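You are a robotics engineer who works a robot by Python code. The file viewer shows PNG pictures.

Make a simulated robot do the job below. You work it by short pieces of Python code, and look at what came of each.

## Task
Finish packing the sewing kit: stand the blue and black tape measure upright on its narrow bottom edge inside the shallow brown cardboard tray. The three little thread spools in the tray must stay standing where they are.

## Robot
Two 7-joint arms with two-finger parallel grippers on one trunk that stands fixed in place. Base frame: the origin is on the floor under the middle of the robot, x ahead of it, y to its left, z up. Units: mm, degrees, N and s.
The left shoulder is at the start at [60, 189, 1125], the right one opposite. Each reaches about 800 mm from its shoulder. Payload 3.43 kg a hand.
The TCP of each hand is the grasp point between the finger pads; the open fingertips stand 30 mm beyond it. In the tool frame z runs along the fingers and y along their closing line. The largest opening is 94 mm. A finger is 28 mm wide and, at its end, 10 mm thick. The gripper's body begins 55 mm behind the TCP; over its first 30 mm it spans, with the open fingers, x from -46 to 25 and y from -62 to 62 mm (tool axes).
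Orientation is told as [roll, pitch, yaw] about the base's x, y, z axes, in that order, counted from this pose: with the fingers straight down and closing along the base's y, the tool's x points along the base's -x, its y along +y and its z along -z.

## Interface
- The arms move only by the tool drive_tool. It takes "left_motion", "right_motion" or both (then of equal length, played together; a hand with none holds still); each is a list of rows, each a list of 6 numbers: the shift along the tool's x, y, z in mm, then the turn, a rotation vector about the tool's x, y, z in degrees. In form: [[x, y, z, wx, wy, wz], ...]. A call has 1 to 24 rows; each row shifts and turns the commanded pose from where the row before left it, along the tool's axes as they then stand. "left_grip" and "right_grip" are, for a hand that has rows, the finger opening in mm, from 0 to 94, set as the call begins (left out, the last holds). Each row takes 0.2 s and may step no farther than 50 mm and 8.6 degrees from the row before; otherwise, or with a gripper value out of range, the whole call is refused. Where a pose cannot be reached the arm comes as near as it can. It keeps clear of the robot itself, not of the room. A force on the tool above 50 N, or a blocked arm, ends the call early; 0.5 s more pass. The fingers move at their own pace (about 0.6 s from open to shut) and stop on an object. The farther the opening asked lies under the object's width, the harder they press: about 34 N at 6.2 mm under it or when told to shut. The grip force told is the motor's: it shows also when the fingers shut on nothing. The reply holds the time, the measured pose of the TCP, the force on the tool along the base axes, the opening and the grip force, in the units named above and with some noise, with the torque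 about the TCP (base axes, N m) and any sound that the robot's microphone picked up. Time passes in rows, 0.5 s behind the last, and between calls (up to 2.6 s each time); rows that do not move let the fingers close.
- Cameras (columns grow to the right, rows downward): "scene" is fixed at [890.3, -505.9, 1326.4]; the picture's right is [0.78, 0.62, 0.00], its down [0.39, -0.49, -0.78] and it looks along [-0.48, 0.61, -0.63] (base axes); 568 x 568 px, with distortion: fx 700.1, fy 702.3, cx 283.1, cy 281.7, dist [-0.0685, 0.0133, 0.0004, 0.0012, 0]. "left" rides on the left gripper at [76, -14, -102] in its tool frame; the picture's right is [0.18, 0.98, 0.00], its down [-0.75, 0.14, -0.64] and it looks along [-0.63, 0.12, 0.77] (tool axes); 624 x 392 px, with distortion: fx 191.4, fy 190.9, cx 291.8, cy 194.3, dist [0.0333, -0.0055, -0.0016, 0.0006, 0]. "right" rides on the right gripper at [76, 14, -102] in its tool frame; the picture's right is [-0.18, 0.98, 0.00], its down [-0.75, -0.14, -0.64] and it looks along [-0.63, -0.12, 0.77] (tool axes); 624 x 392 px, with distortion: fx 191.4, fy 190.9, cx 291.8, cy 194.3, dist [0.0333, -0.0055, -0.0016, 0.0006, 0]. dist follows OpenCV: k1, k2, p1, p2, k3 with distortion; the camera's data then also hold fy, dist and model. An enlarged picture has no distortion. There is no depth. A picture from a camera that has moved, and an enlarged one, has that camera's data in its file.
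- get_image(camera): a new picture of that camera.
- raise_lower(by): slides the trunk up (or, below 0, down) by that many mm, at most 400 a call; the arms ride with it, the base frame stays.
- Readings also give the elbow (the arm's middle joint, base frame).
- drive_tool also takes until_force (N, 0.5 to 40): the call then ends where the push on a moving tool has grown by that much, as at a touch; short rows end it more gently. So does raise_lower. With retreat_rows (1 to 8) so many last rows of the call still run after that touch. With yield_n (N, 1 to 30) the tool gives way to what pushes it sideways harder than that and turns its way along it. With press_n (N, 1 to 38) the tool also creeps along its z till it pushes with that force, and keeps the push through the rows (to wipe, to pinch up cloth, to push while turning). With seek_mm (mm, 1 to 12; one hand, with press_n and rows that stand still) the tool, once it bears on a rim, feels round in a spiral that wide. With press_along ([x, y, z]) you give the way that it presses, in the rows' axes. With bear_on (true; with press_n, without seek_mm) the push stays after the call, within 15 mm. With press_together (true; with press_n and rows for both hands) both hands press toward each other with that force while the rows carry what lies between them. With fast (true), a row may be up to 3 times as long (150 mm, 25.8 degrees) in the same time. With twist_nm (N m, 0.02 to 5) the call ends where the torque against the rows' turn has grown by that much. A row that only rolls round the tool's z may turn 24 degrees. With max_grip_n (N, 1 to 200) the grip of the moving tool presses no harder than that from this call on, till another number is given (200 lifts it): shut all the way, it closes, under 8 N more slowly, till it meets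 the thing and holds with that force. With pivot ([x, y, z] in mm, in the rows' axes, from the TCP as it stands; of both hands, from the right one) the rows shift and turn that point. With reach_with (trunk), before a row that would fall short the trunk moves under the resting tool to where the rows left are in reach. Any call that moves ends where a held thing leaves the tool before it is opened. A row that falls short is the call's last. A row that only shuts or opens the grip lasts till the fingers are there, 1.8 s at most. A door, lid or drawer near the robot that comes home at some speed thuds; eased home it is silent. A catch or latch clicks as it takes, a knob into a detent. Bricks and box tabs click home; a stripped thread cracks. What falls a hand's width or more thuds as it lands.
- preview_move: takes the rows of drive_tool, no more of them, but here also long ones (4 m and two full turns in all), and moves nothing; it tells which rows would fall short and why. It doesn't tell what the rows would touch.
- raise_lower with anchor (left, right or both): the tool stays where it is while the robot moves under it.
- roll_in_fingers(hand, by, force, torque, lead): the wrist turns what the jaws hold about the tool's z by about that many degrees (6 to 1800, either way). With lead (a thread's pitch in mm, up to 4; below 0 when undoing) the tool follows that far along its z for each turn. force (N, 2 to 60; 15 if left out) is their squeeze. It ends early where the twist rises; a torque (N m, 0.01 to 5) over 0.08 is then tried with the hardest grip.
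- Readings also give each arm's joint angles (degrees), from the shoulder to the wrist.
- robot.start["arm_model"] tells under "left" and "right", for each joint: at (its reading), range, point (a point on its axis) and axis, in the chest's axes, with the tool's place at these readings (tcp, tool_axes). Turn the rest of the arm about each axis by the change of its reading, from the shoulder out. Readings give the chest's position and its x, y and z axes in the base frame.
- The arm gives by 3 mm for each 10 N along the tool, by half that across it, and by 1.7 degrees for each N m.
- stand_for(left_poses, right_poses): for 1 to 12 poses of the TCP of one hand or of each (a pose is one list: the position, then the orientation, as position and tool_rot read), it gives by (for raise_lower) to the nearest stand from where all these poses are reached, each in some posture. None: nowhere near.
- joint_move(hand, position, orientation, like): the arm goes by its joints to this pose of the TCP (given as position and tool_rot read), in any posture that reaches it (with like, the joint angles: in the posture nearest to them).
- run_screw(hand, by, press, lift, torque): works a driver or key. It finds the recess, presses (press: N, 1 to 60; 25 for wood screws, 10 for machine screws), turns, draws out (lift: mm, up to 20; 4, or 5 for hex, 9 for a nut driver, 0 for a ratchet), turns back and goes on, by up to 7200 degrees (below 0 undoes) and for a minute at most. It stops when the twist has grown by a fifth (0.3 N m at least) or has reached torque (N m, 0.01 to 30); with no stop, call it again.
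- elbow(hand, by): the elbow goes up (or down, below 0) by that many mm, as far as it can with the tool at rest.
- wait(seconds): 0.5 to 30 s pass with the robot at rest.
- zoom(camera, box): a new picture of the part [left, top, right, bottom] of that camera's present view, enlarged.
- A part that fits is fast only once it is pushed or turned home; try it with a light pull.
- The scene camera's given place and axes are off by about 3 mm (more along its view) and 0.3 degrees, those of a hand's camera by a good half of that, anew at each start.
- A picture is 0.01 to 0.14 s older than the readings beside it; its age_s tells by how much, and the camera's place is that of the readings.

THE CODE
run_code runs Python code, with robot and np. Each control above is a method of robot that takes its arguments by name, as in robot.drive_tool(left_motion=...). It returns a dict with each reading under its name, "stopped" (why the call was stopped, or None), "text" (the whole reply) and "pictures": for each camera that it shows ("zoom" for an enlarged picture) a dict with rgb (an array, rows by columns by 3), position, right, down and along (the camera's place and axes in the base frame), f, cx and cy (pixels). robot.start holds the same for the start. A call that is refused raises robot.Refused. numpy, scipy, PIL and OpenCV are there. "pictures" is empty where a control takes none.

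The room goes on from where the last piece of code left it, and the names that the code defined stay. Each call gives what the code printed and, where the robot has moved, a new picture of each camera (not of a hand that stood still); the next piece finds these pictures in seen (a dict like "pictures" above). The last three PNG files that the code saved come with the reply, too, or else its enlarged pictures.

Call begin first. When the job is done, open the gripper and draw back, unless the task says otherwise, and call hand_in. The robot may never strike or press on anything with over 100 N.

Request:
begin()

```text
The code runs in /workdir/runs/start0.
time: 0.0
left_position: [544.9, 218.8, 993.6]
left_tool_rot: [-0.1, 0.2, 0.1]
left_ft_force: [1.1, 0.1, -0.2]
left_torque: [-0.01, -0.01, -0.04]
left_finger_gap: 94.2
left_grip_force: 0.1
left_joint angles: [3.6, 41.0, 5.1, 79.6, 0.0, 54.2, -3.6]
left_elbow: [303.8, 204.0, 1330.8]
right_position: [493.7, -266.3, 961.7]
right_tool_rot: [-0.1, 0.1, 0.1]
right_ft_force: [0.1, 0.1, 0.2]
right_torque: [-0.01, -0.02, 0.02]
right_finger_gap: 94.2
right_grip_force: 0.2
right_joint angles: [10.2, 29.3, 21.7, 84.3, 0.0, 44.7, -10.2]
right_elbow: [276.9, -227.1, 1336.7]
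trunk travel left (down, up): [-697.0, 293.0]
chest position: [2.4, 0.8, 1125.7]
chest axes: [[1.0, -0.0002, -0.0022], [0.0002, 1.0, 0.0001], [0.0022, -0.0001, 1.0]]
at 0 s; pictures: scene, right, left
```

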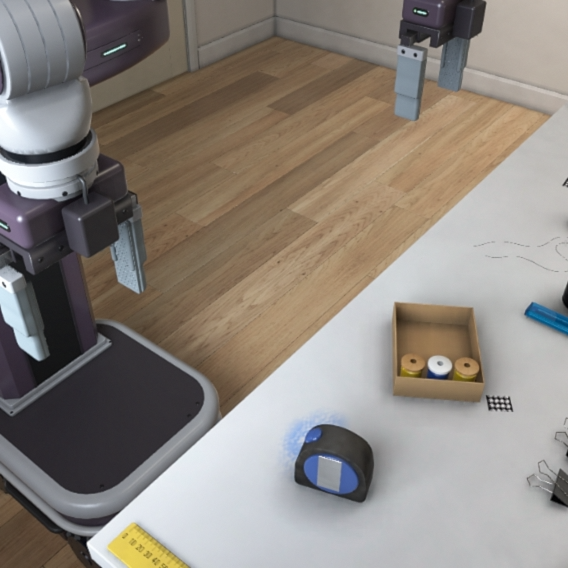

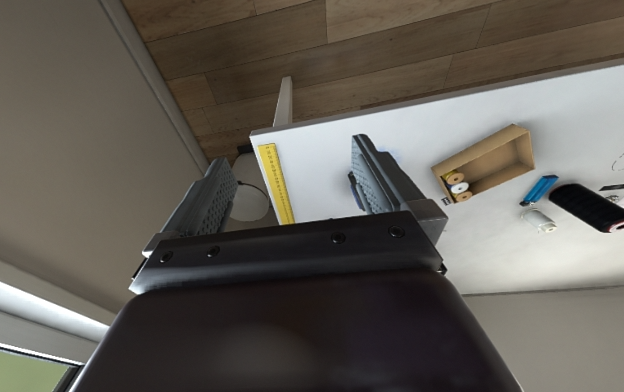

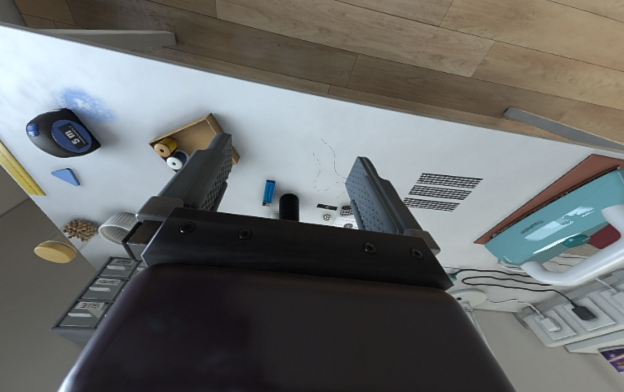

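```python
import numpy as np, cv2
from PIL import Image
print(robot.start.keys())
for k,v in robot.start['pictures'].items():
    print(k,{a:(b if a!='rgb' else b.shape) for a,b in v.items()})
print(robot.start['arm_model'])
z1=robot.zoom(camera='scene',box=[270,400,400,530])
z2=robot.zoom(camera='scene',box=[375,285,505,415])
print(z1['text']); 
for z in (z1,z2):
    print({a:(b if a!='rgb' else b.shape) for a,b in z['pictures']['zoom'].items()})
```

```text
dict_keys(['stopped', 'text', 'time', 'left_position', 'left_tool_rot', 'left_ft_force', 'left_torque', 'left_finger_gap', 'left_grip_force', 'left_joint angles', 'left_elbow', 'right_position', 'right_tool_rot', 'right_ft_force', 'right_torque', 'right_finger_gap', 'right_grip_force', 'right_joint angles', 'right_elbow', 'trunk travel left (down, up)', 'chest position', 'chest axes', 'pictures', 'arm_model'])
scene {'position': array([ 890.3, -505.9, 1326.4]), 'right': array([0.7838, 0.621 , 0.    ]), 'down': array([ 0.3916, -0.4942, -0.7762]), 'along': array([-0.4821,  0.6084, -0.6305]), 'f': 700.1, 'cx': 283.1, 'cy': 281.7, 'fy': 702.3, 'dist': array([-0.0685,  0.0133,  0.0004,  0.0012,  0.    ]), 'model': 'radial', 'age_s': 0.102, 'rgb': (568, 568, 3)}
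right {'position': array([ 416.2, -252.9, 1064.6]), 'right': array([ 1.842e-01,  9.829e-01, -5.000e-04]), 'down': array([ 0.7547, -0.1411,  0.6408]), 'along': array([ 0.6297, -0.1184, -0.7677]), 'f': 191.4, 'cx': 291.8, 'cy': 194.3, 'fy': 190.9, 'dist': array([ 0.0333, -0.0055, -0.0016,  0.0006,  0.    ]), 'model': 'radial', 'age_s': 0.019, 'rgb': (392, 624, 3)}
left {'position': array([ 468.5,  205. , 1097.1]), 'right': array([-1.834e-01,  9.831e-01,  4.000e-04]), 'down': array([0.7538, 0.1404, 0.6419]), 'along': array([ 0.631 ,  0.118 , -0.7668]), 'f': 191.4, 'cx': 291.8, 'cy': 194.3, 'fy': 190.9, 'dist': array([ 0.0333, -0.0055, -0.0016,  0.0006,  0.    ]), 'model': 'radial', 'age_s': 0.03, 'rgb': (392, 624, 3)}
{'left': {'at': [3.62, 41.04, 5.06, 79.59, 0.0, 54.23, -3.63], 'range': [[-129.0, 129.0], [-18.0, 155.0], [-26.0, 95.0], [2.0, 147.0], [-164.0, 164.0], [-115.0, 55.0], [-172.0, 172.0]], 'point': [[57.7, 189.0, -99.5], [57.5, 189.0, 0.5], [161.2, 195.6, 120.5], [299.2, 204.3, 205.9], [389.6, 210.0, 183.7], [538.9, 219.5, 76.7], [539.2, 219.5, 6.7]], 'axis': [[-0.0022, 0.0001, 1.0], [-0.0632, 0.998, -0.0003], [-0.0632, 0.998, -0.0003], [-0.0632, 0.998, -0.0003], [-0.8118, -0.0512, 0.5817], [-0.0632, 0.998, -0.0003], [-0.0035, 0.0001, 1.0]], 'slides': [False, False, False, False, False, False, False], 'tcp': [539.7, 219.5, -128.3], 'tool_axes': [[-1.0, 0.0002, -0.0035], [0.0002, 1.0, 0.0], [0.0035, -0.0001, -1.0]]}, 'right': {'at': [10.15, 29.31, 21.67, 84.28, 0.01, 44.66, -10.15], 'range': [[-129.0, 129.0], [-18.0, 155.0], [-26.0, 95.0], [2.0, 147.0], [-164.0, 164.0], [-115.0, 55.0], [-172.0, 172.0]], 'point': [[57.7, -188.7, -99.4], [57.5, -188.7, 0.6], [133.7, -202.4, 139.2], [276.4, -227.9, 212.5], [360.7, -243.0, 175.6], [488.4, -265.9, 45.3], [488.7, -265.9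, -24.7]], 'axis': [[0.0022, -0.0001, -1.0], [0.1763, 0.9843, 0.0003], [0.1763, 0.9843, 0.0003], [0.1763, 0.9843, 0.0003], [0.6944, -0.1242, -0.7088], [0.1764, 0.9843, 0.0004], [0.0035, -0.0002, -1.0]], 'slides': [False, False, False, False, False, False, False], 'tcp': [489.2, -265.9, -159.7], 'tool_axes': [[-1.0, 0.0002, -0.0035], [0.0002, 1.0, -0.0002], [0.0035, -0.0002, -1.0]]}}
4.31 times; it has an f, cx and cy of its own
{'position': array([ 890.3, -505.9, 1326.4]), 'right': array([0.7838, 0.621 , 0.    ]), 'down': array([ 0.3916, -0.4942, -0.7762]), 'along': array([-0.4821,  0.6084, -0.6305]), 'f': 3017.5, 'cx': 58.6, 'cy': -509.2, 'age_s': 0.102, 'rgb': (568, 568, 3)}
{'position': array([ 890.3, -505.9, 1326.4]), 'right': array([0.7838, 0.621 , 0.    ]), 'down': array([ 0.3916, -0.4942, -0.7762]), 'along': array([-0.4821,  0.6084, -0.6305]), 'f': 3019.3, 'cx': -396.7, 'cy': -12.0, 'age_s': 0.102, 'rgb': (568, 568, 3)}
at 0 s; pictures: 002_zoom.png, 003_zoom.png
```

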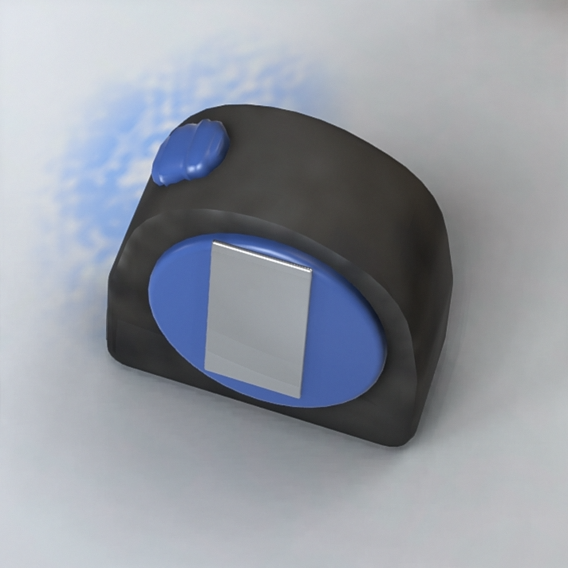

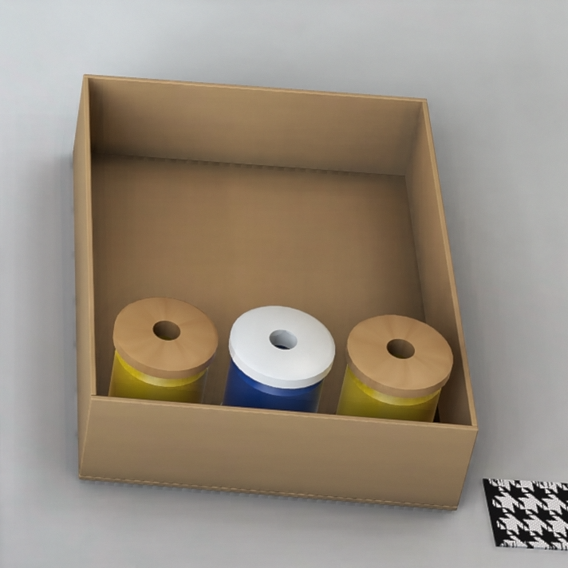

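```python
from scipy.spatial.transform import Rotation as Rot
def ray(p,u,v):
    fy=p.get('fy',p['f'])
    if 'dist' in p:
        K=np.array([[p['f'],0,p['cx']],[0,fy,p['cy']],[0,0,1]])
        x,y=cv2.undistortPointsIter(np.array([[[u,v]]],float),K,np.array(p['dist']),None,None,(3,100,1e-9))[0,0]
    else:
        x,y=(u-p['cx'])/p['f'],(v-p['cy'])/fy
    d=x*np.array(p['right'])+y*np.array(p['down'])+np.array(p['along'])
    return np.array(p['position'],float),d/np.linalg.norm(d)
def proj(p,X):
    X=np.atleast_2d(np.array(X,float))-p['position']
    c=np.stack([X@p['right'],X@p['down'],X@p['along']],1)
    fy=p.get('fy',p['f'])
    K=np.array([[p['f'],0,p['cx']],[0,fy,p['cy']],[0,0,1]])
    return cv2.projectPoints(c,np.zeros(3),np.zeros(3),K,np.array(p.get('dist',np.zeros(5)),float))[0][:,0]
def onz(p,u,v,z):
    o,d=ray(p,u,v); return o+d*(z-o[2])/d[2]
def tri(*obs):
    A=np.zeros((3,3));b=np.zeros(3);rs=[]
    for p,u,v in obs:
        o,d=ray(p,u,v);M=np.eye(3)-np.outer(d,d);A+=M;b+=M@o;rs.append((o,M))
    X=np.linalg.solve(A,b)
    return X.round(1),[round(float(np.linalg.norm(M@(X-o))),1) for o,M in rs]
S_tape=z1['pictures']['zoom'];S_tray=z2['pictures']['zoom']
R_tray=robot.zoom(camera='right',box=[425,105,545,225])['pictures']['zoom']
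L_tape=robot.zoom(camera='left',box=[10,75,130,195])['pictures']['zoom']
L_tray=robot.zoom(camera='left',box=[135,90,255,210])['pictures']['zoom']
```

```text
at 0 s; pictures: 004_zoom.png, 005_zoom.png, 006_zoom.png
```

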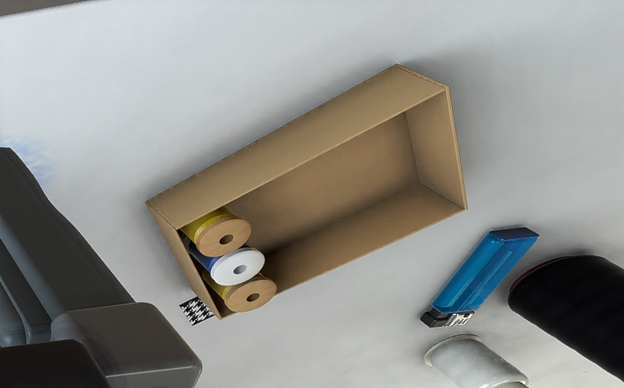

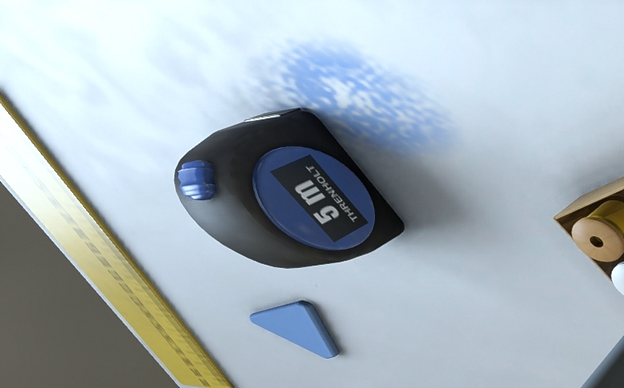

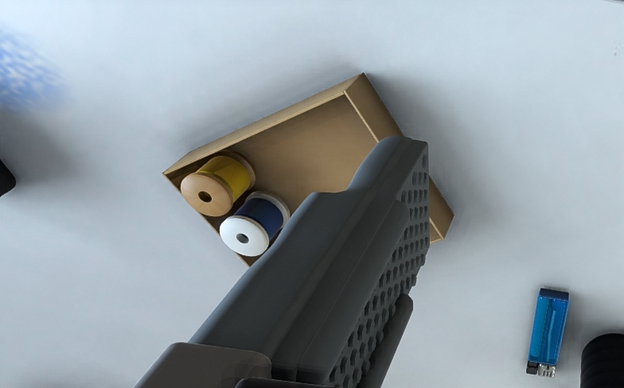

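```python
print('rim FL',tri((S_tray,84,75),(R_tray,448,87),(L_tray,345,92)))
print('rim FR',tri((S_tray,428,99),(R_tray,467,208)))
print('rim NL',tri((S_tray,91,396),(R_tray,175,229),(L_tray,162,174)))
print('rim NR',tri((S_tray,477,428),(R_tray,220,319)))
print('bot NL',tri((S_tray,80,478),(R_tray,146,203)))
print('bot FL',tri((L_tray,363,73),(R_tray,398,64)))
print('sp1',tri((S_tray,166,330),(R_tray,226,239),(L_tray,205,197)))
print('sp2',tri((S_tray,283,340),(R_tray,240,269),(L_tray,242,238)))
print('sp3',tri((S_tray,400,348),(R_tray,252,297)))
print('button',tri((S_tape,190,150),(L_tape,196,180)))
```

```text
rim FL (array([600. ,  82.7, 770.6]), [3.8, 2.9, 3.2])
rim FR (array([678.2, 128.6, 773. ]), [2.4, 2.4])
rim NL (array([665.1, -22.1, 770.6]), [3.3, 2.8, 3.3])
rim NR (array([743.1,  24. , 772.6]), [2.4, 2.4])
bot NL (array([663.8, -26.2, 744.7]), [1.4, 1.4])
bot FL (array([602.8,  83.8, 737.5]), [0.4, 0.4])
sp1 (array([671.3,   2.6, 777.8]), [3.4, 3.1, 3.2])
sp2 (array([695.7,  17.8, 777.8]), [3.1, 3.1, 2.9])
sp3 (array([718.3,  29.1, 780.7]), [2.4, 2.4])
button (array([ 655.6, -159.9,  803.4]), [2.5, 2.5])
at 0 s; pictures: none, as the robot has not moved
```

```python
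for z in (736,740,744):
    a=onz(S_tape,110,360,z);b=onz(S_tape,408,447,z)
    c=onz(L_tape,308,109,z);d=onz(L_tape,405,229,z)
    print(z,a.round(1),b.round(1),np.linalg.norm(a-b).round(1),np.degrees(np.arctan2(*(b-a)[1::-1])).round(1))
    print('  ',c.round(1),d.round(1),np.linalg.norm(c-d).round(1),np.degrees(np.arctan2(*(d-c)[1::-1])).round(1))
    print('  tray bottom',onz(S_tray,80,478,z).round(1),onz(S_tray,457,509,z).round(1))
```

```text
736 [ 644.2 -176.4  736. ] [ 710.3 -153.1  736. ] 70.0 19.4
   [ 644.8 -156.7  736. ] [ 712.6 -135.2  736. ] 71.2 17.6
  tray bottom [660.2 -17.1 736. ] [741.3  33.7 736. ]
740 [ 645.9 -178.7  740. ] [ 711.5 -155.5  740. ] 69.5 19.4
   [ 642.8 -152.7  740. ] [ 709.9 -131.4  740. ] 70.4 17.6
  tray bottom [661.8 -20.4 740. ] [742.3  30.1 740. ]
744 [ 647.6 -180.9  744. ] [ 712.7 -157.9  744. ] 69.1 19.4
   [ 640.9 -148.7  744. ] [ 707.2 -127.7  744. ] 69.6 17.6
  tray bottom [663.3 -23.8 744. ] [743.3  26.4 744. ]
at 0 s; pictures: none, as the robot has not moved
```

```python
R0=np.diag([-1.,1,-1])
def Rm(rpy): return Rot.from_euler('xyz',rpy,degrees=True).as_matrix()@R0
state=dict(robot.start)
def upd(r):
    for k,v in r.items():
        if k not in('pictures',): state[k]=v
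    return r
def rows_to(hand,pos,rpy,step=30,astep=6,frm=None):
    p0=np.array(state[hand+'_position'] if frm is None else frm[0],float);Ra=Rm(state[hand+'_tool_rot'] if frm is None else frm[1]);Rb=Rm(rpy)
    d=np.array(pos,float)-p0;rv=Rot.from_matrix(Ra.T@Rb).as_rotvec()
    n=int(max(1,np.ceil(np.linalg.norm(d)/step),np.ceil(np.degrees(np.linalg.norm(rv))/astep)))
    rows=[];R=Ra
    for i in range(n):
        rows.append([float(x) for x in list(R.T@d/n)+list(np.degrees(rv)/n)])
        R=R@Rot.from_rotvec(rv/n).as_matrix()
    return rows
def show(r,hand):
    print('stopped',r['stopped'],{k:r[k] for k in r if k.startswith(hand) })
def go(hand,pos,rpy,step=30,astep=6,grip=None,**kw):
    rows=rows_to(hand,pos,rpy,step,astep)
    a={hand+'_motion':rows}
    if grip is not None:a[hand+'_grip']=grip
    r=upd(robot.drive_tool(**a,**kw));show(r,hand);return r
print(robot.preview_move(right_motion=rows_to('right',[677,-155,900],[0,0,18.5]))['text'])
r=go('right',[677,-155,900],[0,0,18.5],step=25)
print(r['text'])
```

```text
right hand would fall short: row 5, 6, 7, 8 (row 5: joint 6 at its end (1 is at the shoulder); short by 16.0 mm and 1.0 degrees; no clear posture reaches the last pose from here; it does with the tool turned by [9.0, -28.0, 0.0] degrees about the base axes; with reach_with the robot looks for a place from which the rows are in reach)
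stopped None {'right_position': [593.7, -203.7, 929.1], 'right_tool_rot': [0.0, -0.4, 10.1], 'right_ft_force': [-0.3, -0.1, -0.1], 'right_torque': [0.01, 0.04, 0.02], 'right_finger_gap': 94.2, 'right_grip_force': 0.0, 'right_joint angles': [1.7, 57.4, 3.0, 64.6, 0.1, 54.5, -11.8], 'right_elbow': [349.1, -195.3, 1261.8], 'right hand out of reach, approached as far as the arm can': 'row 6 (row 6: joint 6 at its end (1 is at the shoulder); short by 23.0 mm and 2.0 degrees)', "right joints allow a turn about the tool's z of": [180.0, -160.0]}
time: 2.3
left_position: [544.6, 219.0, 993.8]
left_tool_rot: [-0.1, 0.2, 0.1]
left_ft_force: [-0.9, 0.8, 0.1]
left_torque: [-0.01, 0.04, 0.01]
left_finger_gap: 94.2
left_grip_force: 0.0
left_joint angles: [3.6, 38.7, 10.4, 76.5, 0.0, 54.3, -3.6]
left_elbow: [303.8, 204.0, 1330.8]
right_position: [593.7, -203.7, 929.1]
right_tool_rot: [0.0, -0.4, 10.1]
right_ft_force: [-0.3, -0.1, -0.1]
right_torque: [0.01, 0.04, 0.02]
right_finger_gap: 94.2
right_grip_force: 0.0
right_joint angles: [1.7, 57.4, 3.0, 64.6, 0.1, 54.5, -11.8]
right_elbow: [349.1, -195.3, 1261.8]
right hand out of reach, approached as far as the arm can: row 6 (row 6: joint 6 at its end (1 is at the shoulder); short by 23.0 mm and 2.0 degrees)
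right joints allow a turn about the tool's z of: [180.0, -160.0]
trunk travel left (down, up): [-697.0, 293.0]
chest position: [2.5, 0.7, 1128.6]
chest axes: [[1.0, 0.0, -0.0025], [0.0, 1.0, 0.0], [0.0025, 0.0, 1.0]]
at 2 s; pictures: scene, right
```

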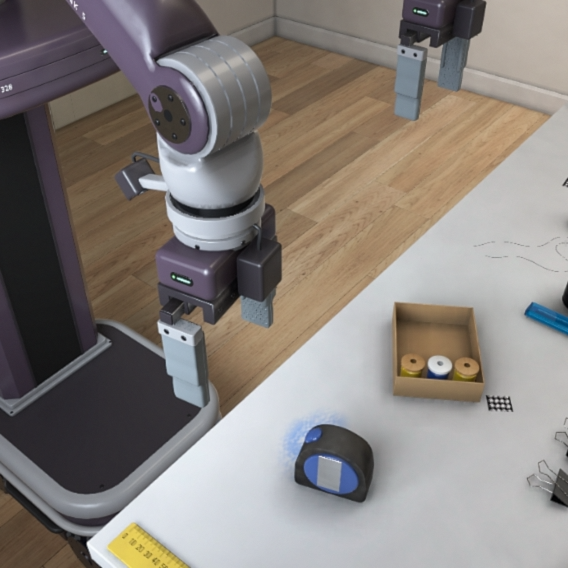

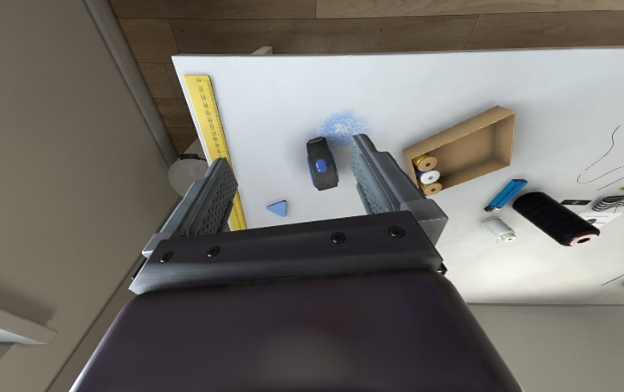

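```python
P=[[677,-155,790,0,0,18.5],[677,-155,870,0,0,18.5],[660,75,870,0,0,30.5],[660,75,790,0,0,30.5]]
for ps in ([P[0]],[P[1]],[P[2]],[P[3]],P):
    print(ps,robot.stand_for(right_poses=ps)['text'])
for ps in ([P[0]],[P[1]],[P[2]],[P[3]],P):
    print('L',ps,robot.stand_for(left_poses=ps)['text'])
R_tape=robot.zoom(camera='right',box=[285,125,360,200])['pictures']['zoom']
R_tray2=robot.zoom(camera='right',box=[395,90,525,210])['pictures']['zoom']
```

```text
[[677, -155, 790, 0, 0, 18.5]] by: None
[[677, -155, 870, 0, 0, 18.5]] by: None
[[660, 75, 870, 0, 0, 30.5]] by: None
[[660, 75, 790, 0, 0, 30.5]] by: None
[[677, -155, 790, 0, 0, 18.5], [677, -155, 870, 0, 0, 18.5], [660, 75, 870, 0, 0, 30.5], [660, 75, 790, 0, 0, 30.5]] by: None
L [[677, -155, 790, 0, 0, 18.5]] by: None
L [[677, -155, 870, 0, 0, 18.5]] by: None
L [[660, 75, 870, 0, 0, 30.5]] by: None
L [[660, 75, 790, 0, 0, 30.5]] by: None
L [[677, -155, 790, 0, 0, 18.5], [677, -155, 870, 0, 0, 18.5], [660, 75, 870, 0, 0, 30.5], [660, 75, 790, 0, 0, 30.5]] by: None
at 2 s; pictures: scene, 020_zoom.png, 021_zoom.png
```

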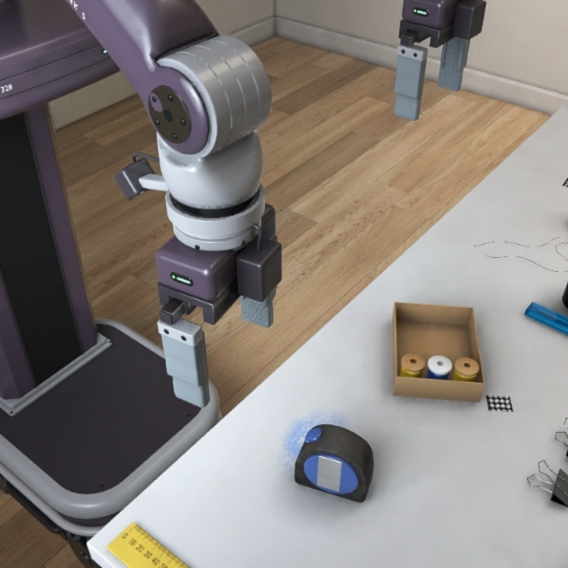

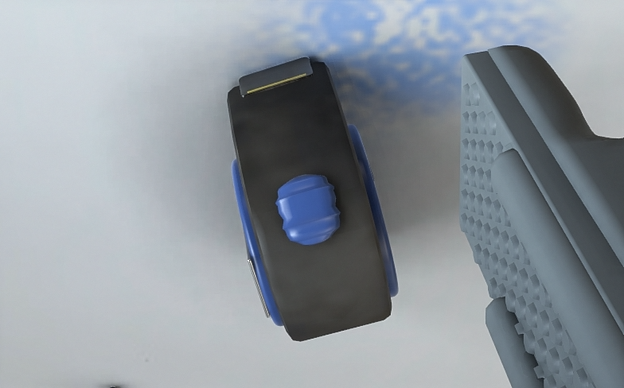

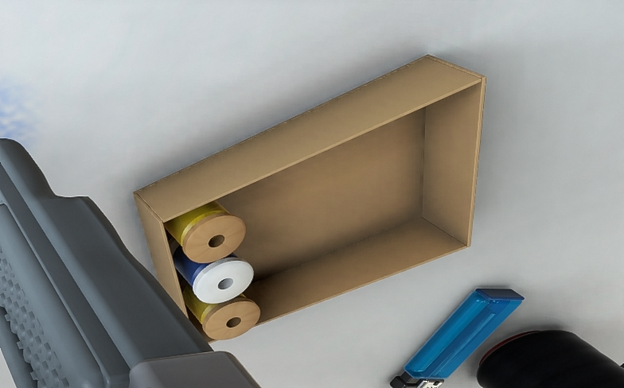

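```python
for pit in (-15,-20,-25,-30,-35,-40):
    P=[[677,-155,785,0,pit,18.5],[665,-158,870,0,pit,18.5],[660,75,870,0,pit,30.5],[660,75,785,0,pit,30.5]]
    print(pit,[robot.stand_for(right_poses=ps)['text'] for ps in ([P[0]],[P[1]],[P[2]],[P[3]],P)])
print('rim FL',tri((S_tray,84,75),(R_tray2,484,76)))
print('rim FR',tri((S_tray,428,99),(R_tray2,470,245)))
print('rim NL',tri((S_tray,91,396),(R_tray2,162,222)))
print('bot NL',tri((S_tray,80,478),(R_tray2,134,193)))
print('in FL',tri((S_tray,92,154),(R_tray2,426,106)))
print('in FR',tri((S_tray,405,176),(R_tray2,421,216)))
print('sp1',tri((S_tray,166,330),(R_tray2,216,241)))
print('sp2',tri((S_tray,283,340),(R_tray2,225,284)))
print('sp3',tri((S_tray,400,348),(R_tray2,234,322)))
print('button',tri((S_tape,190,150),(R_tape,308,208),(L_tape,196,180)))
```

```text
-15 ['by: None', 'by: 0.0', 'by: None', 'by: None', 'by: None']
-20 ['by: -100.0', 'by: 0.0', 'by: None', 'by: None', 'by: None']
-25 ['by: -100.0', 'by: 0.0', 'by: None', 'by: None', 'by: None']
-30 ['by: -100.0', 'by: -100.0', 'by: -100.0', 'by: -100.0', 'by: -100.0']
-35 ['by: -200.0', 'by: -100.0', 'by: -100.0', 'by: -100.0', 'by: -100.0']
-40 ['by: -200.0', 'by: -100.0', 'by: -100.0', 'by: -200.0', 'by: -100.0']
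rim FL (array([599.5,  75.6, 776.5]), [1.5, 1.5])
rim FR (array([678.8, 127. , 775. ]), [1.8, 1.8])
rim NL (array([663.9, -26.8, 776. ]), [1.0, 1.0])
bot NL (array([664.4, -26.9, 746.5]), [0.9, 0.9])
in FL (array([613. ,  62.4, 768.9]), [2.6, 2.6])
in FR (array([678.2, 124.1, 748.2]), [1.7, 1.7])
sp1 (array([670.1,  -2.7, 783.3]), [1.4, 1.4])
sp2 (array([694.6,  12.6, 783. ]), [1.5, 1.5])
sp3 (array([718.7,  28.3, 782.7]), [1.6, 1.6])
button (array([ 656.1, -162.1,  802.9]), [2.7, 2.5, 3.2])
at 2 s; pictures: scene
```

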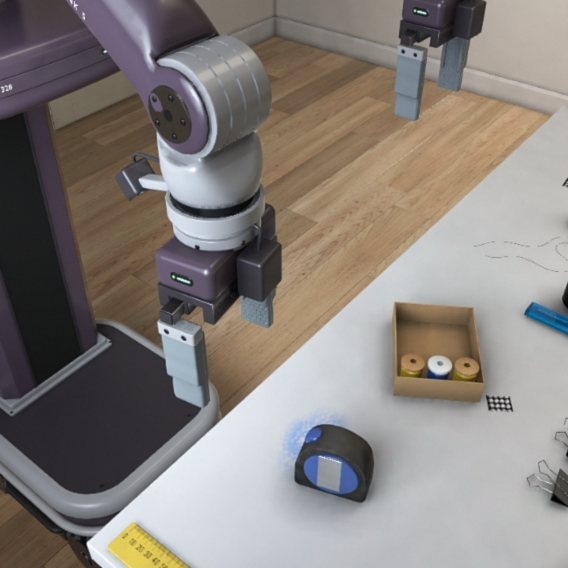

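```python
rl=rows_to('left',[480,300,1060],[0,-15,-10],step=25)
rr=rows_to('right',[610,-180,980],[0,-35,18.5],step=25,astep=5)
pl=robot.preview_move(left_motion=rl)['text'];pr=robot.preview_move(right_motion=rr)['text']
print(pl,'|',pr)
if 'fall short' not in pl.replace('no row would fall short','') or True:
    pass
```

```text
every row is in reach | every row is in reach
at 2 s; pictures: scene
```

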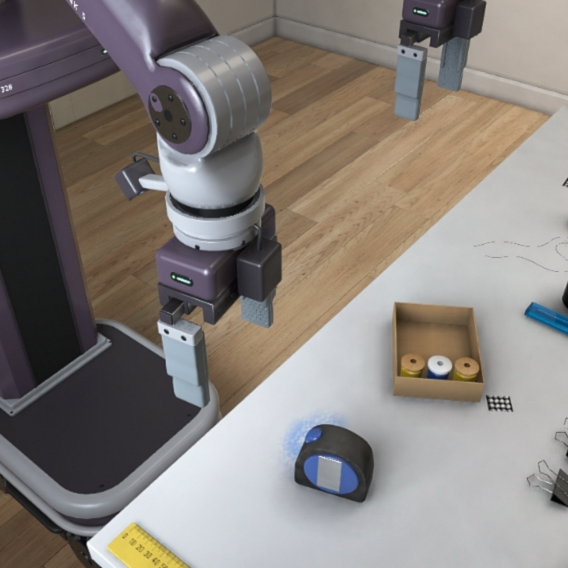

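```python
r=go('left',[480,300,1060],[0,-15,-10],step=25)
r=go('right',[610,-180,980],[0,-35,18.5],step=25,astep=5)
r=upd(robot.raise_lower(by=-100));print(r['text'])
```

```text
stopped None {'left_position': [481.1, 303.0, 1057.6], 'left_tool_rot': [0.0, -15.3, -10.2], 'left_ft_force': [0.3, -0.9, 0.7], 'left_torque': [0.02, -0.02, 0.0], 'left_finger_gap': 94.2, 'left_grip_force': 0.0, 'left_joint angles': [18.6, 15.2, 16.1, 97.7, 11.9, 37.9, -37.3], 'left_elbow': [206.7, 235.3, 1399.7], "left joints allow a turn about the tool's z of": [130.0, -210.0]}
stopped None {'right_position': [613.0, -181.8, 980.0], 'right_tool_rot': [-0.3, -34.9, 18.6], 'right_ft_force': [-0.1, 0.4, -0.1], 'right_torque': [-0.02, 0.03, 0.01], 'right_finger_gap': 94.2, 'right_grip_force': 0.1, 'right_joint angles': [3.9, 30.7, 25.3, 81.4, 52.5, 15.9, -70.3], 'right_elbow': [291.7, -205.8, 1325.9], "right joints allow a turn about the tool's z of": [250.0, -130.0]}
time: 7.7
left_position: [481.1, 302.0, 957.5]
left_tool_rot: [0.1, -15.2, -10.3]
left_ft_force: [-0.7, 0.1, -0.2]
left_torque: [0.01, 0.08, -0.01]
left_finger_gap: 94.2
left_grip_force: 0.1
left_joint angles: [18.4, 14.5, 17.7, 96.8, 11.6, 38.0, -36.9]
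left_elbow: [208.4, 237.1, 1299.6]
right_position: [612.7, -180.6, 879.8]
right_tool_rot: [0.0, -34.7, 18.6]
right_ft_force: [0.5, 0.1, 0.7]
right_torque: [0.02, 0.01, -0.02]
right_finger_gap: 94.2
right_grip_force: 0.0
right_joint angles: [3.8, 31.9, 23.0, 83.2, 54.2, 15.5, -72.0]
right_elbow: [291.7, -201.2, 1228.4]
trunk travel left (down, up): [-601.0, 389.0]
chest position: [1.6, 0.5, 1030.2]
chest axes: [[1.0, 0.0, -0.0017], [0.0, 1.0, -0.0002], [0.0017, 0.0002, 1.0]]
at 8 s; pictures: scene, right, left
```

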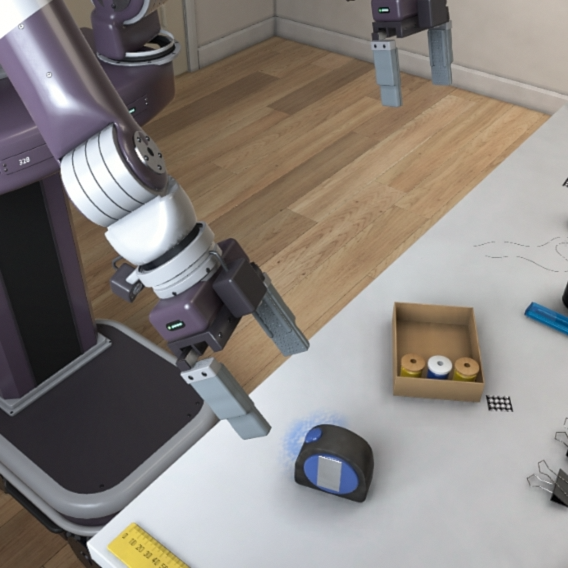

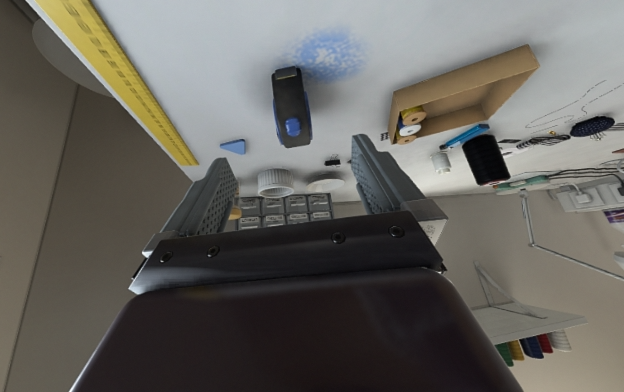

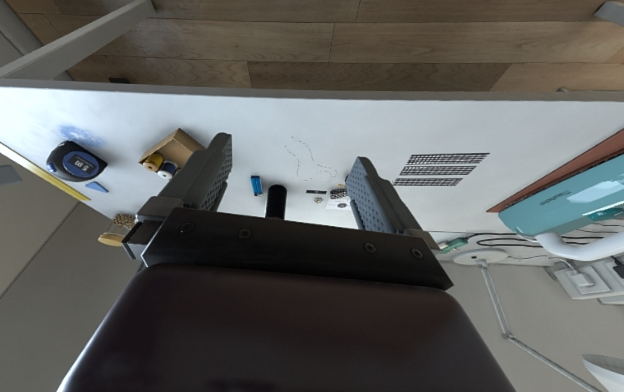

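```python
R_tape3=robot.zoom(camera='right',box=[240,55,350,160])['pictures']['zoom']
R_tray3=robot.zoom(camera='right',box=[380,35,550,155])['pictures']['zoom']
L_3=robot.zoom(camera='left',box=[30,110,210,200])['pictures']['zoom']
```

```text
at 8 s; pictures: 061_zoom.png, 062_zoom.png, 063_zoom.png
```

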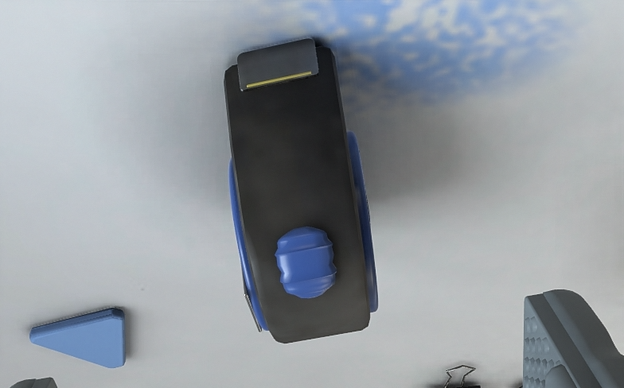

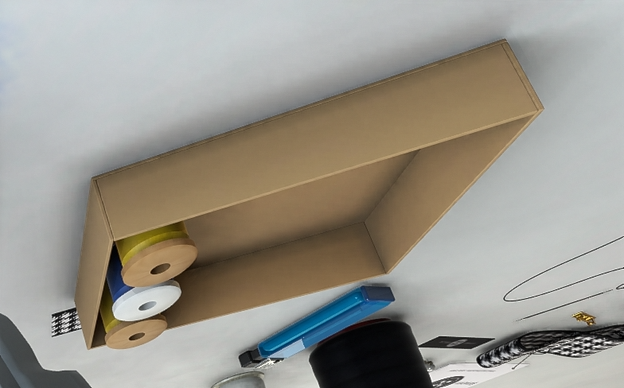

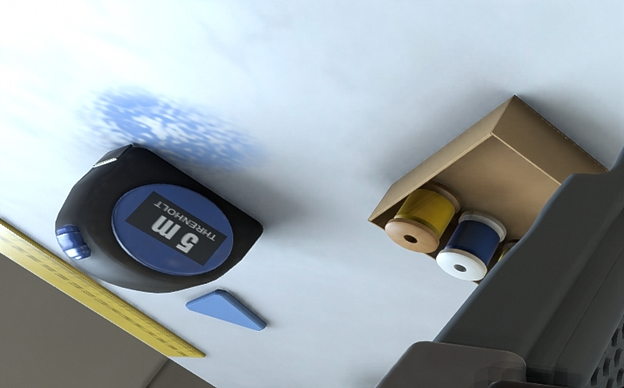

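```python
from scipy.optimize import least_squares
views={'S_tray':('s','s',S_tray),'S_tape':('s','s',S_tape),'R1':('r','r1',R_tray),'R2':('r','r2',R_tray2),'R2t':('r','r2',R_tape),'R3':('r','r3',R_tray3),'R3t':('r','r3',R_tape3),
 'L1':('l','l1',L_tray),'L1t':('l','l1',L_tape),'L3':('l','l3',L_3)}
obs={
'rFL':[('S_tray',84,75),('R1',448,87),('L1',345,92),('R2',484,76),('R3',543,109),('L3',492,133)],
'rFR':[('S_tray',428,99),('R1',467,208),('R2',470,245),('R3',387,274)],
'rNL':[('S_tray',91,396),('R1',175,229),('L1',162,174),('R2',162,222),('R3',112,238),('L3',368,220)],
'rNR':[('S_tray',477,428),('R1',220,319),('R3',88,349)],
'bNL':[('S_tray',80,478),('R1',146,203),('R2',134,193),('R3',93,178)],
'bFL':[('R1',398,64),('L1',363,73),('R2',429,55),('R3',505,39),('L3',515,94)],
'sp1':[('S_tray',166,330),('R1',226,239),('L1',205,197),('R2',216,241),('R3',160,269),('L3',410,238)],
'sp2':[('S_tray',283,340),('R1',240,269),('L1',242,238),('R2',225,284),('R3',147,306),('L3',460,268)],
'sp3':[('S_tray',400,348),('R1',252,297),('R2',234,322),('R3',136,336)],
'btn':[('S_tape',190,150),('R2t',308,208),('L1t',196,180),('R3t',305,265),('L3',71,241)],
'hookL':[('R2t',243,96),('R3t',240,91),('L1t',243,121),('L3',94,166)],
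'hookR':[('R2t',313,74),('R3t',319,74),('L1t',281,116),('L3',117,158)],
'clipA':[('S_tape',213,241),('R2t',248,261),('R3t',245,294)],
'clipB':[('S_tape',312,268),('R2t',269,317),('R3t',260,331)],
}
def adj(p,d):
    B=np.stack([p['right'],p['down'],p['along']],1)
    q=dict(p);q['position']=p['position']+B@d[:3];B2=B@Rot.from_rotvec(np.radians(d[3:])).as_matrix()
    q['right'],q['down'],q['along']=B2.T;return q
def bundle():
    cams=sorted({v[0] for v in views.values()});shots=sorted({v[1] for v in views.values()});names=list(obs)
    X0=np.array([tri(*[(views[a][2],u,v) for a,u,v in obs[n]])[0] for n in names])
    nc,ns=len(cams),len(shots)
    def unpack(x):
        C=dict(zip(cams,x[:6*nc].reshape(-1,6)));Sx=dict(zip(shots,x[6*nc:6*(nc+ns)].reshape(-1,6)));X=x[6*(nc+ns):].reshape(-1,3)
        V={k:adj(v[2],C[v[0]]+Sx[v[1]]) for k,v in views.items()};return C,Sx,X,V
    def f(x):
        C,Sx,X,V=unpack(x);res=[]
        for c in cams: res+=list(C[c]/(np.array([3,3,4,.3,.3,.3]) if c=='s' else np.array([1.7]*3+[.17]*3)))
        for s in shots: res+=list(Sx[s]/(np.array([.01]*6) if s=='s' else np.array([.7]*3+[.15]*3)))
        for n,P in zip(names,X):
            for a,u,v in obs[n]: res+=list((proj(V[a],P)[0]-[u,v])/(5 if n=='btn' else 1.5))
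        return np.array(res)
    s=least_squares(f,np.r_[np.zeros(6*(nc+ns)),X0.ravel()],loss='soft_l1',f_scale=2)
    C,Sx,X,V=unpack(s.x)
    for c in C:print(c,C[c].round(2))
    for n,P in zip(names,X):print(n,P.round(1),[round(float(np.linalg.norm(proj(V[a],P)[0]-[u,v])),1) for a,u,v in obs[n]])
    return C,dict(zip(names,X)),V
C,PT,V=bundle()
```

```text
l [-0.62 -0.27 -0.84  0.02 -0.1   0.01]
r [ 1.18  0.19  0.47 -0.06  0.09 -0.08]
s [ 0.18  2.75 -1.89 -0.07  0.26  0.15]
rFL [601.7  83.2 768.9] [0.4, 0.7, 0.5, 0.9, 0.8, 0.9]
rFR [682.4 134.1 768.4] [0.2, 0.7, 0.9, 0.9]
rNL [667.  -22.1 769. ] [0.1, 0.5, 0.7, 1.0, 1.4, 0.5]
rNR [747.7  27.9 768.6] [0.4, 0.7, 0.2]
bNL [667.6 -22.4 739.5] [1.2, 1.1, 0.6, 0.8]
bFL [601.5  83.5 739.6] [0.7, 0.6, 0.8, 0.5, 1.1]
sp1 [673.3   2.4 776.6] [0.2, 0.5, 0.6, 0.5, 0.5, 0.5]
sp2 [698.1  17.8 776.5] [0.3, 0.7, 0.8, 0.5, 0.4, 0.4]
sp3 [722.7  33.3 776.5] [0.4, 0.8, 0.4, 0.4]
btn [ 657.6 -162.5  801.5] [1.8, 1.8, 0.2, 1.0, 1.4]
hookL [ 647.9 -177.4  753.3] [1.0, 1.1, 0.5, 0.9]
hookR [ 641.2 -156.8  753.1] [0.6, 0.3, 0.7, 0.3]
clipA [ 675.1 -177.4  799.7] [0.2, 1.0, 1.0]
clipB [ 695.4 -170.3  799.7] [0.5, 0.4, 0.3]
at 8 s; pictures: none, as the robot has not moved
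```

```python
a=np.radians(18.5);u=np.array([np.cos(a),np.sin(a),0]);n=np.array([-np.sin(a),np.cos(a),0]);c0=np.array([679.1,-155.5,739.5])
def onplane(p,U,Vv,off):
    o,d=ray(p,U,Vv);t=((c0+n*off-o)@n)/(d@n);X=o+d*t-c0;return (round(X@u,1),round(X[2],1))
print('clip',[onplane(V['S_tape'],*q,-19.4) for q in [(213,241),(312,268),(300,398),(205,370)]])
print('dome',[onplane(V['S_tape'],*q,-16) for q in [(149,290),(386,355),(230,234),(305,407)]])
print('body',[onplane(V['S_tape'],*q,-14) for q in [(108,350),(120,365),(400,447),(416,430),(412,345),(350,258),(230,212),(150,218),(112,270)]])
print('dome L',[onplane(V['L3'],*q,16) for q in [(112,215),(233,240),(160,183),(190,275)]])
print('body L',[onplane(V['L3'],*q,14) for q in [(132,144),(263,228),(200,286)]])
print('label L',[onplane(V['L3'],*q,17.5) for q in [(154,191),(226,237),(203,265),(125,221)]])
```

```text
clip [(np.float64(-10.9), np.float64(60.1)), (np.float64(10.8), np.float64(60.7)), (np.float64(10.7), np.float64(14.1)), (np.float64(-11.1), np.float64(13.8))]
dome [(np.float64(-25.6), np.float64(31.8)), (np.float64(27.8), np.float64(33.6)), (np.float64(-8.1), np.float64(59.4)), (np.float64(11.3), np.float64(6.2))]
body [(np.float64(-35.5), np.float64(2.3)), (np.float64(-32.6), np.float64(-2.0)), (np.float64(33.0), np.float64(-0.9)), (np.float64(36.0), np.float64(7.1)), (np.float64(32.8), np.float64(36.9)), (np.float64(17.6), np.float64(60.3)), (np.float64(-8.9), np.float64(64.1)), (np.float64(-26.5), np.float64(54.3)), (np.float64(-34.9), np.float64(32.2))]
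dome L [(np.float64(-22.4), np.float64(46.0)), (np.float64(25.4), np.float64(21.6)), (np.float64(-17.4), np.float64(15.5)), (np.float64(20.4), np.float64(54.0))]
body L [(np.float64(-37.1), np.float64(3.6)), (np.float64(34.1), np.float64(2.9)), (np.float64(27.9), np.float64(55.9))]
label L [(np.float64(-17.2), np.float64(22.4)), (np.float64(21.4), np.float64(23.1)), (np.float64(21.5), np.float64(45.6)), (np.float64(-17.2), np.float64(46.0))]
at 8 s; pictures: none, as the robot has not moved
```

```python
G=c0-9*u-0.8*n+np.array([0,0,48]);GR=[0,-35,18.5];tz=Rm(GR)[:,2]
print(G,tz)
pre=G-55*tz
print(robot.preview_move(right_motion=rows_to('right',pre,GR,15)+rows_to('right',G,GR,15,frm=(pre,GR)))['text'])
r=go('right',pre,GR,step=12,grip=70)
r=upd(robot.wait(seconds=0.5));show(r,'right')
zz=robot.zoom(camera='right',box=[200,60,390,220])['pictures']['zoom']
im=zz['rgb'].copy()
for P in [PT['btn'],PT['hookL'],PT['hookR'],PT['clipA'],PT['clipB']]:
    q=proj(adj(zz,C['r']),P)[0];cv2.circle(im,(int(round(q[0])),int(round(q[1]))),3,(255,0,0),-1)
Image.fromarray(im).save('pre.png')
```

```text
[ 670.81893083 -159.11440083  787.5       ] [ 0.5439361   0.18199847 -0.81915204]
every row is in reach
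stopped None {'right_position': [639.7, -169.8, 832.0], 'right_tool_rot': [0.3, -34.8, 18.5], 'right_ft_force': [-0.4, -0.4, 0.4], 'right_torque': [0.01, 0.04, -0.01], 'right_finger_gap': 69.9, 'right_grip_force': 0.0, 'right_joint angles': [2.3, 41.5, 24.1, 73.3, 56.8, 14.3, -73.3], 'right_elbow': [324.8, -200.9, 1183.1], "right joints allow a turn about the tool's z of": [260.0, -130.0]}
stopped None {'right_position': [639.8, -169.9, 832.1], 'right_tool_rot': [0.2, -34.9, 18.4], 'right_ft_force': [-0.8, 0.2, -0.2], 'right_mean force': [0.18, 0.04, 0.08], 'right_torque': [-0.02, -0.01, 0.02], 'right_finger_gap': 69.9, 'right_grip_force': 0.1, 'right_joint angles': [2.3, 41.5, 24.2, 73.3, 56.9, 14.3, -73.4], 'right_elbow': [324.8, -200.9, 1183.1]}
at 10 s; pictures: scene, right, pre.png
```

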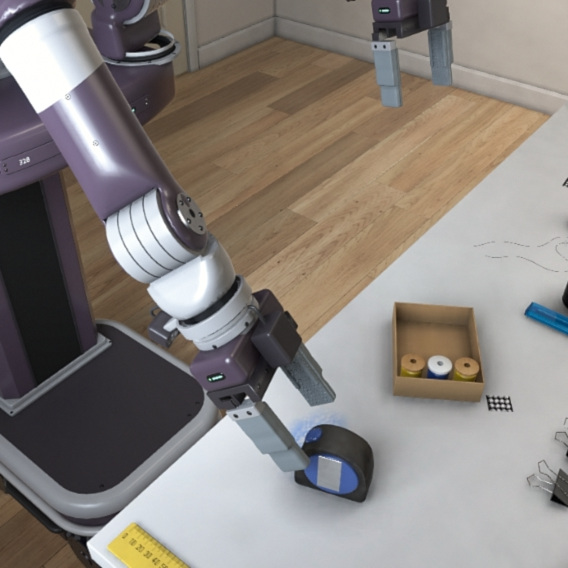

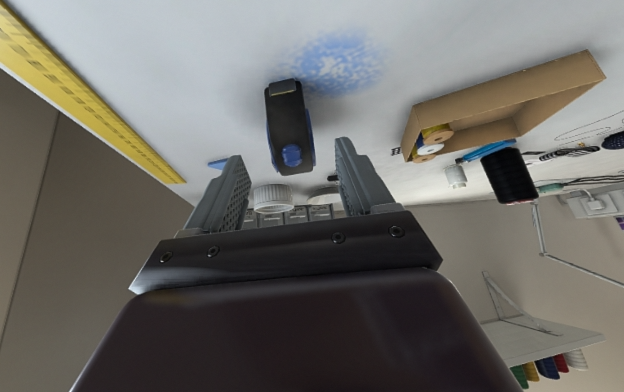

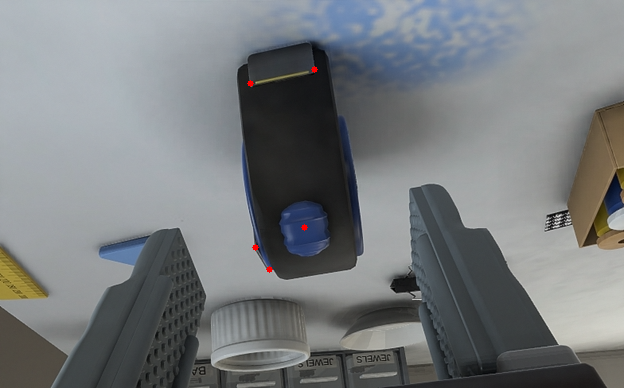

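```python
r=go('right',G,GR,step=8,until_force=5)
r=upd(robot.wait(seconds=0.5));show(r,'right')
F0=np.array(r['right_mean force'])
a1=robot.zoom(camera='scene',box=[240,370,400,530])
a2=robot.zoom(camera='right',box=[200,80,390,240])
```

```text
stopped None {'right_position': [670.8, -157.3, 788.8], 'right_tool_rot': [-0.2, -35.0, 18.8], 'right_ft_force': [-0.1, 0.6, 0.3], 'right_torque': [0.02, 0.0, -0.01], 'right_finger_gap': 69.9, 'right_grip_force': 0.0, 'right_joint angles': [0.8, 54.5, 18.4, 65.0, 52.0, 13.7, -67.5], 'right_elbow': [351.6, -193.7, 1135.5], "right joints allow a turn about the tool's z of": [250.0, -130.0]}
stopped None {'right_position': [670.8, -157.2, 788.8], 'right_tool_rot': [-0.2, -35.0, 18.8], 'right_ft_force': [-0.9, 0.4, -0.2], 'right_mean force': [0.09, 0.07, -0.26], 'right_torque': [0.03, 0.02, 0.0], 'right_finger_gap': 69.9, 'right_grip_force': 0.0, 'right_joint angles': [0.8, 54.5, 18.5, 65.0, 52.1, 13.7, -67.5], 'right_elbow': [351.6, -193.7, 1135.5]}
at 13 s; pictures: scene, right, 071_zoom.png, 072_zoom.png
```

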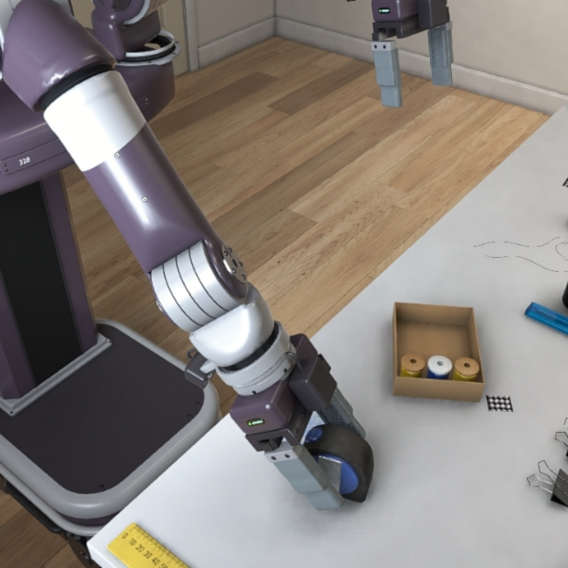

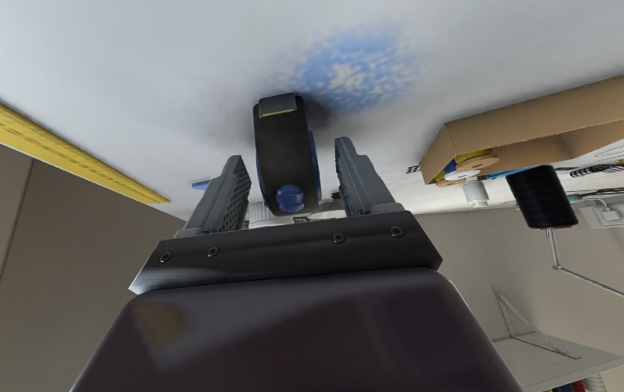

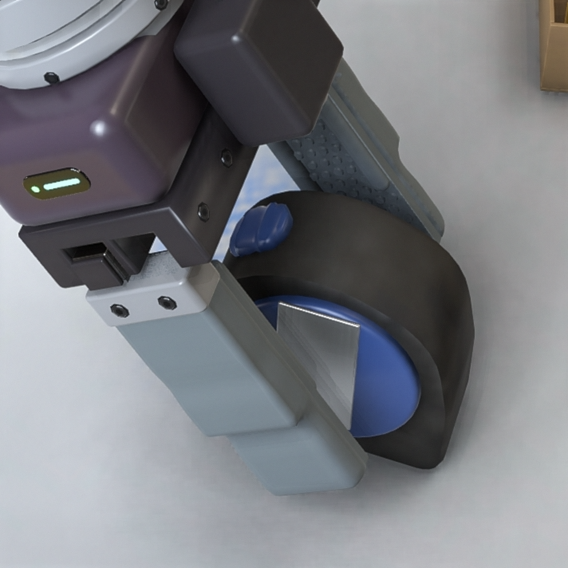

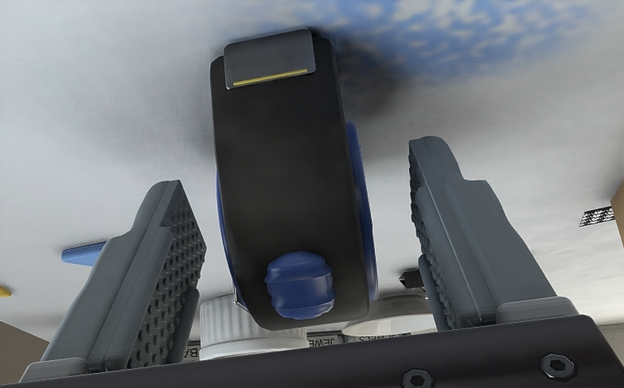

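```python
r=upd(robot.drive_tool(right_motion=[[0,-1.5,0.7,0,0,0],[0]*6]));show(r,'right')
r=upd(robot.drive_tool(right_motion=[[0]*6]*3,right_grip=48));show(r,'right')
r=upd(robot.drive_tool(right_motion=[[0]*6]*8,right_grip=0,max_grip_n=25));show(r,'right')
a1=robot.zoom(camera='scene',box=[240,370,400,530])
Hold0=robot.zoom(camera='right',box=[200,80,390,240])['pictures']['zoom']
```

```text
stopped None {'right_position': [673.5, -159.8, 786.5], 'right_tool_rot': [-0.2, -35.0, 18.8], 'right_ft_force': [-0.6, 0.1, -0.3], 'right_torque': [-0.03, -0.02, 0.01], 'right_finger_gap': 69.9, 'right_grip_force': 0.0, 'right_joint angles': [1.0, 54.8, 18.5, 64.6, 52.1, 13.9, -67.7], 'right_elbow': [352.4, -194.5, 1138.1], "right joints allow a turn about the tool's z of": [250.0, -130.0]}
stopped None {'right_position': [673.3, -159.9, 786.4], 'right_tool_rot': [0.0, -35.4, 18.6], 'right_ft_force': [0.0, -0.9, -0.2], 'right_mean force': [-0.07, 0.21, 0.09], 'right_torque': [-0.02, -0.01, 0.0], 'right_finger_gap': 47.9, 'right_grip_force': 0.1, 'right_joint angles': [1.1, 54.1, 20.0, 63.8, 54.2, 13.9, -69.7], 'right_elbow': [349.9, -192.2, 1130.9], "right joints allow a turn about the tool's z of": [250.0, -130.0]}
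stopped None {'right_position': [674.0, -159.9, 786.5], 'right_tool_rot': [-0.3, -35.2, 18.8], 'right_ft_force': [-0.4, -0.2, 0.2], 'right_mean force': [-0.35, 0.14, -0.03], 'right_torque': [-0.03, -0.03, -0.01], 'right_finger_gap': 36.3, 'right_grip_force': 20.5, 'right_joint angles': [1.1, 54.6, 19.2, 64.0, 53.2, 14.0, -68.8], 'right_elbow': [350.2, -194.9, 1131.4], "right joints allow a turn about the tool's z of": [250.0, -130.0]}
at 17 s; pictures: scene, right, 077_zoom.png, 078_zoom.png
```

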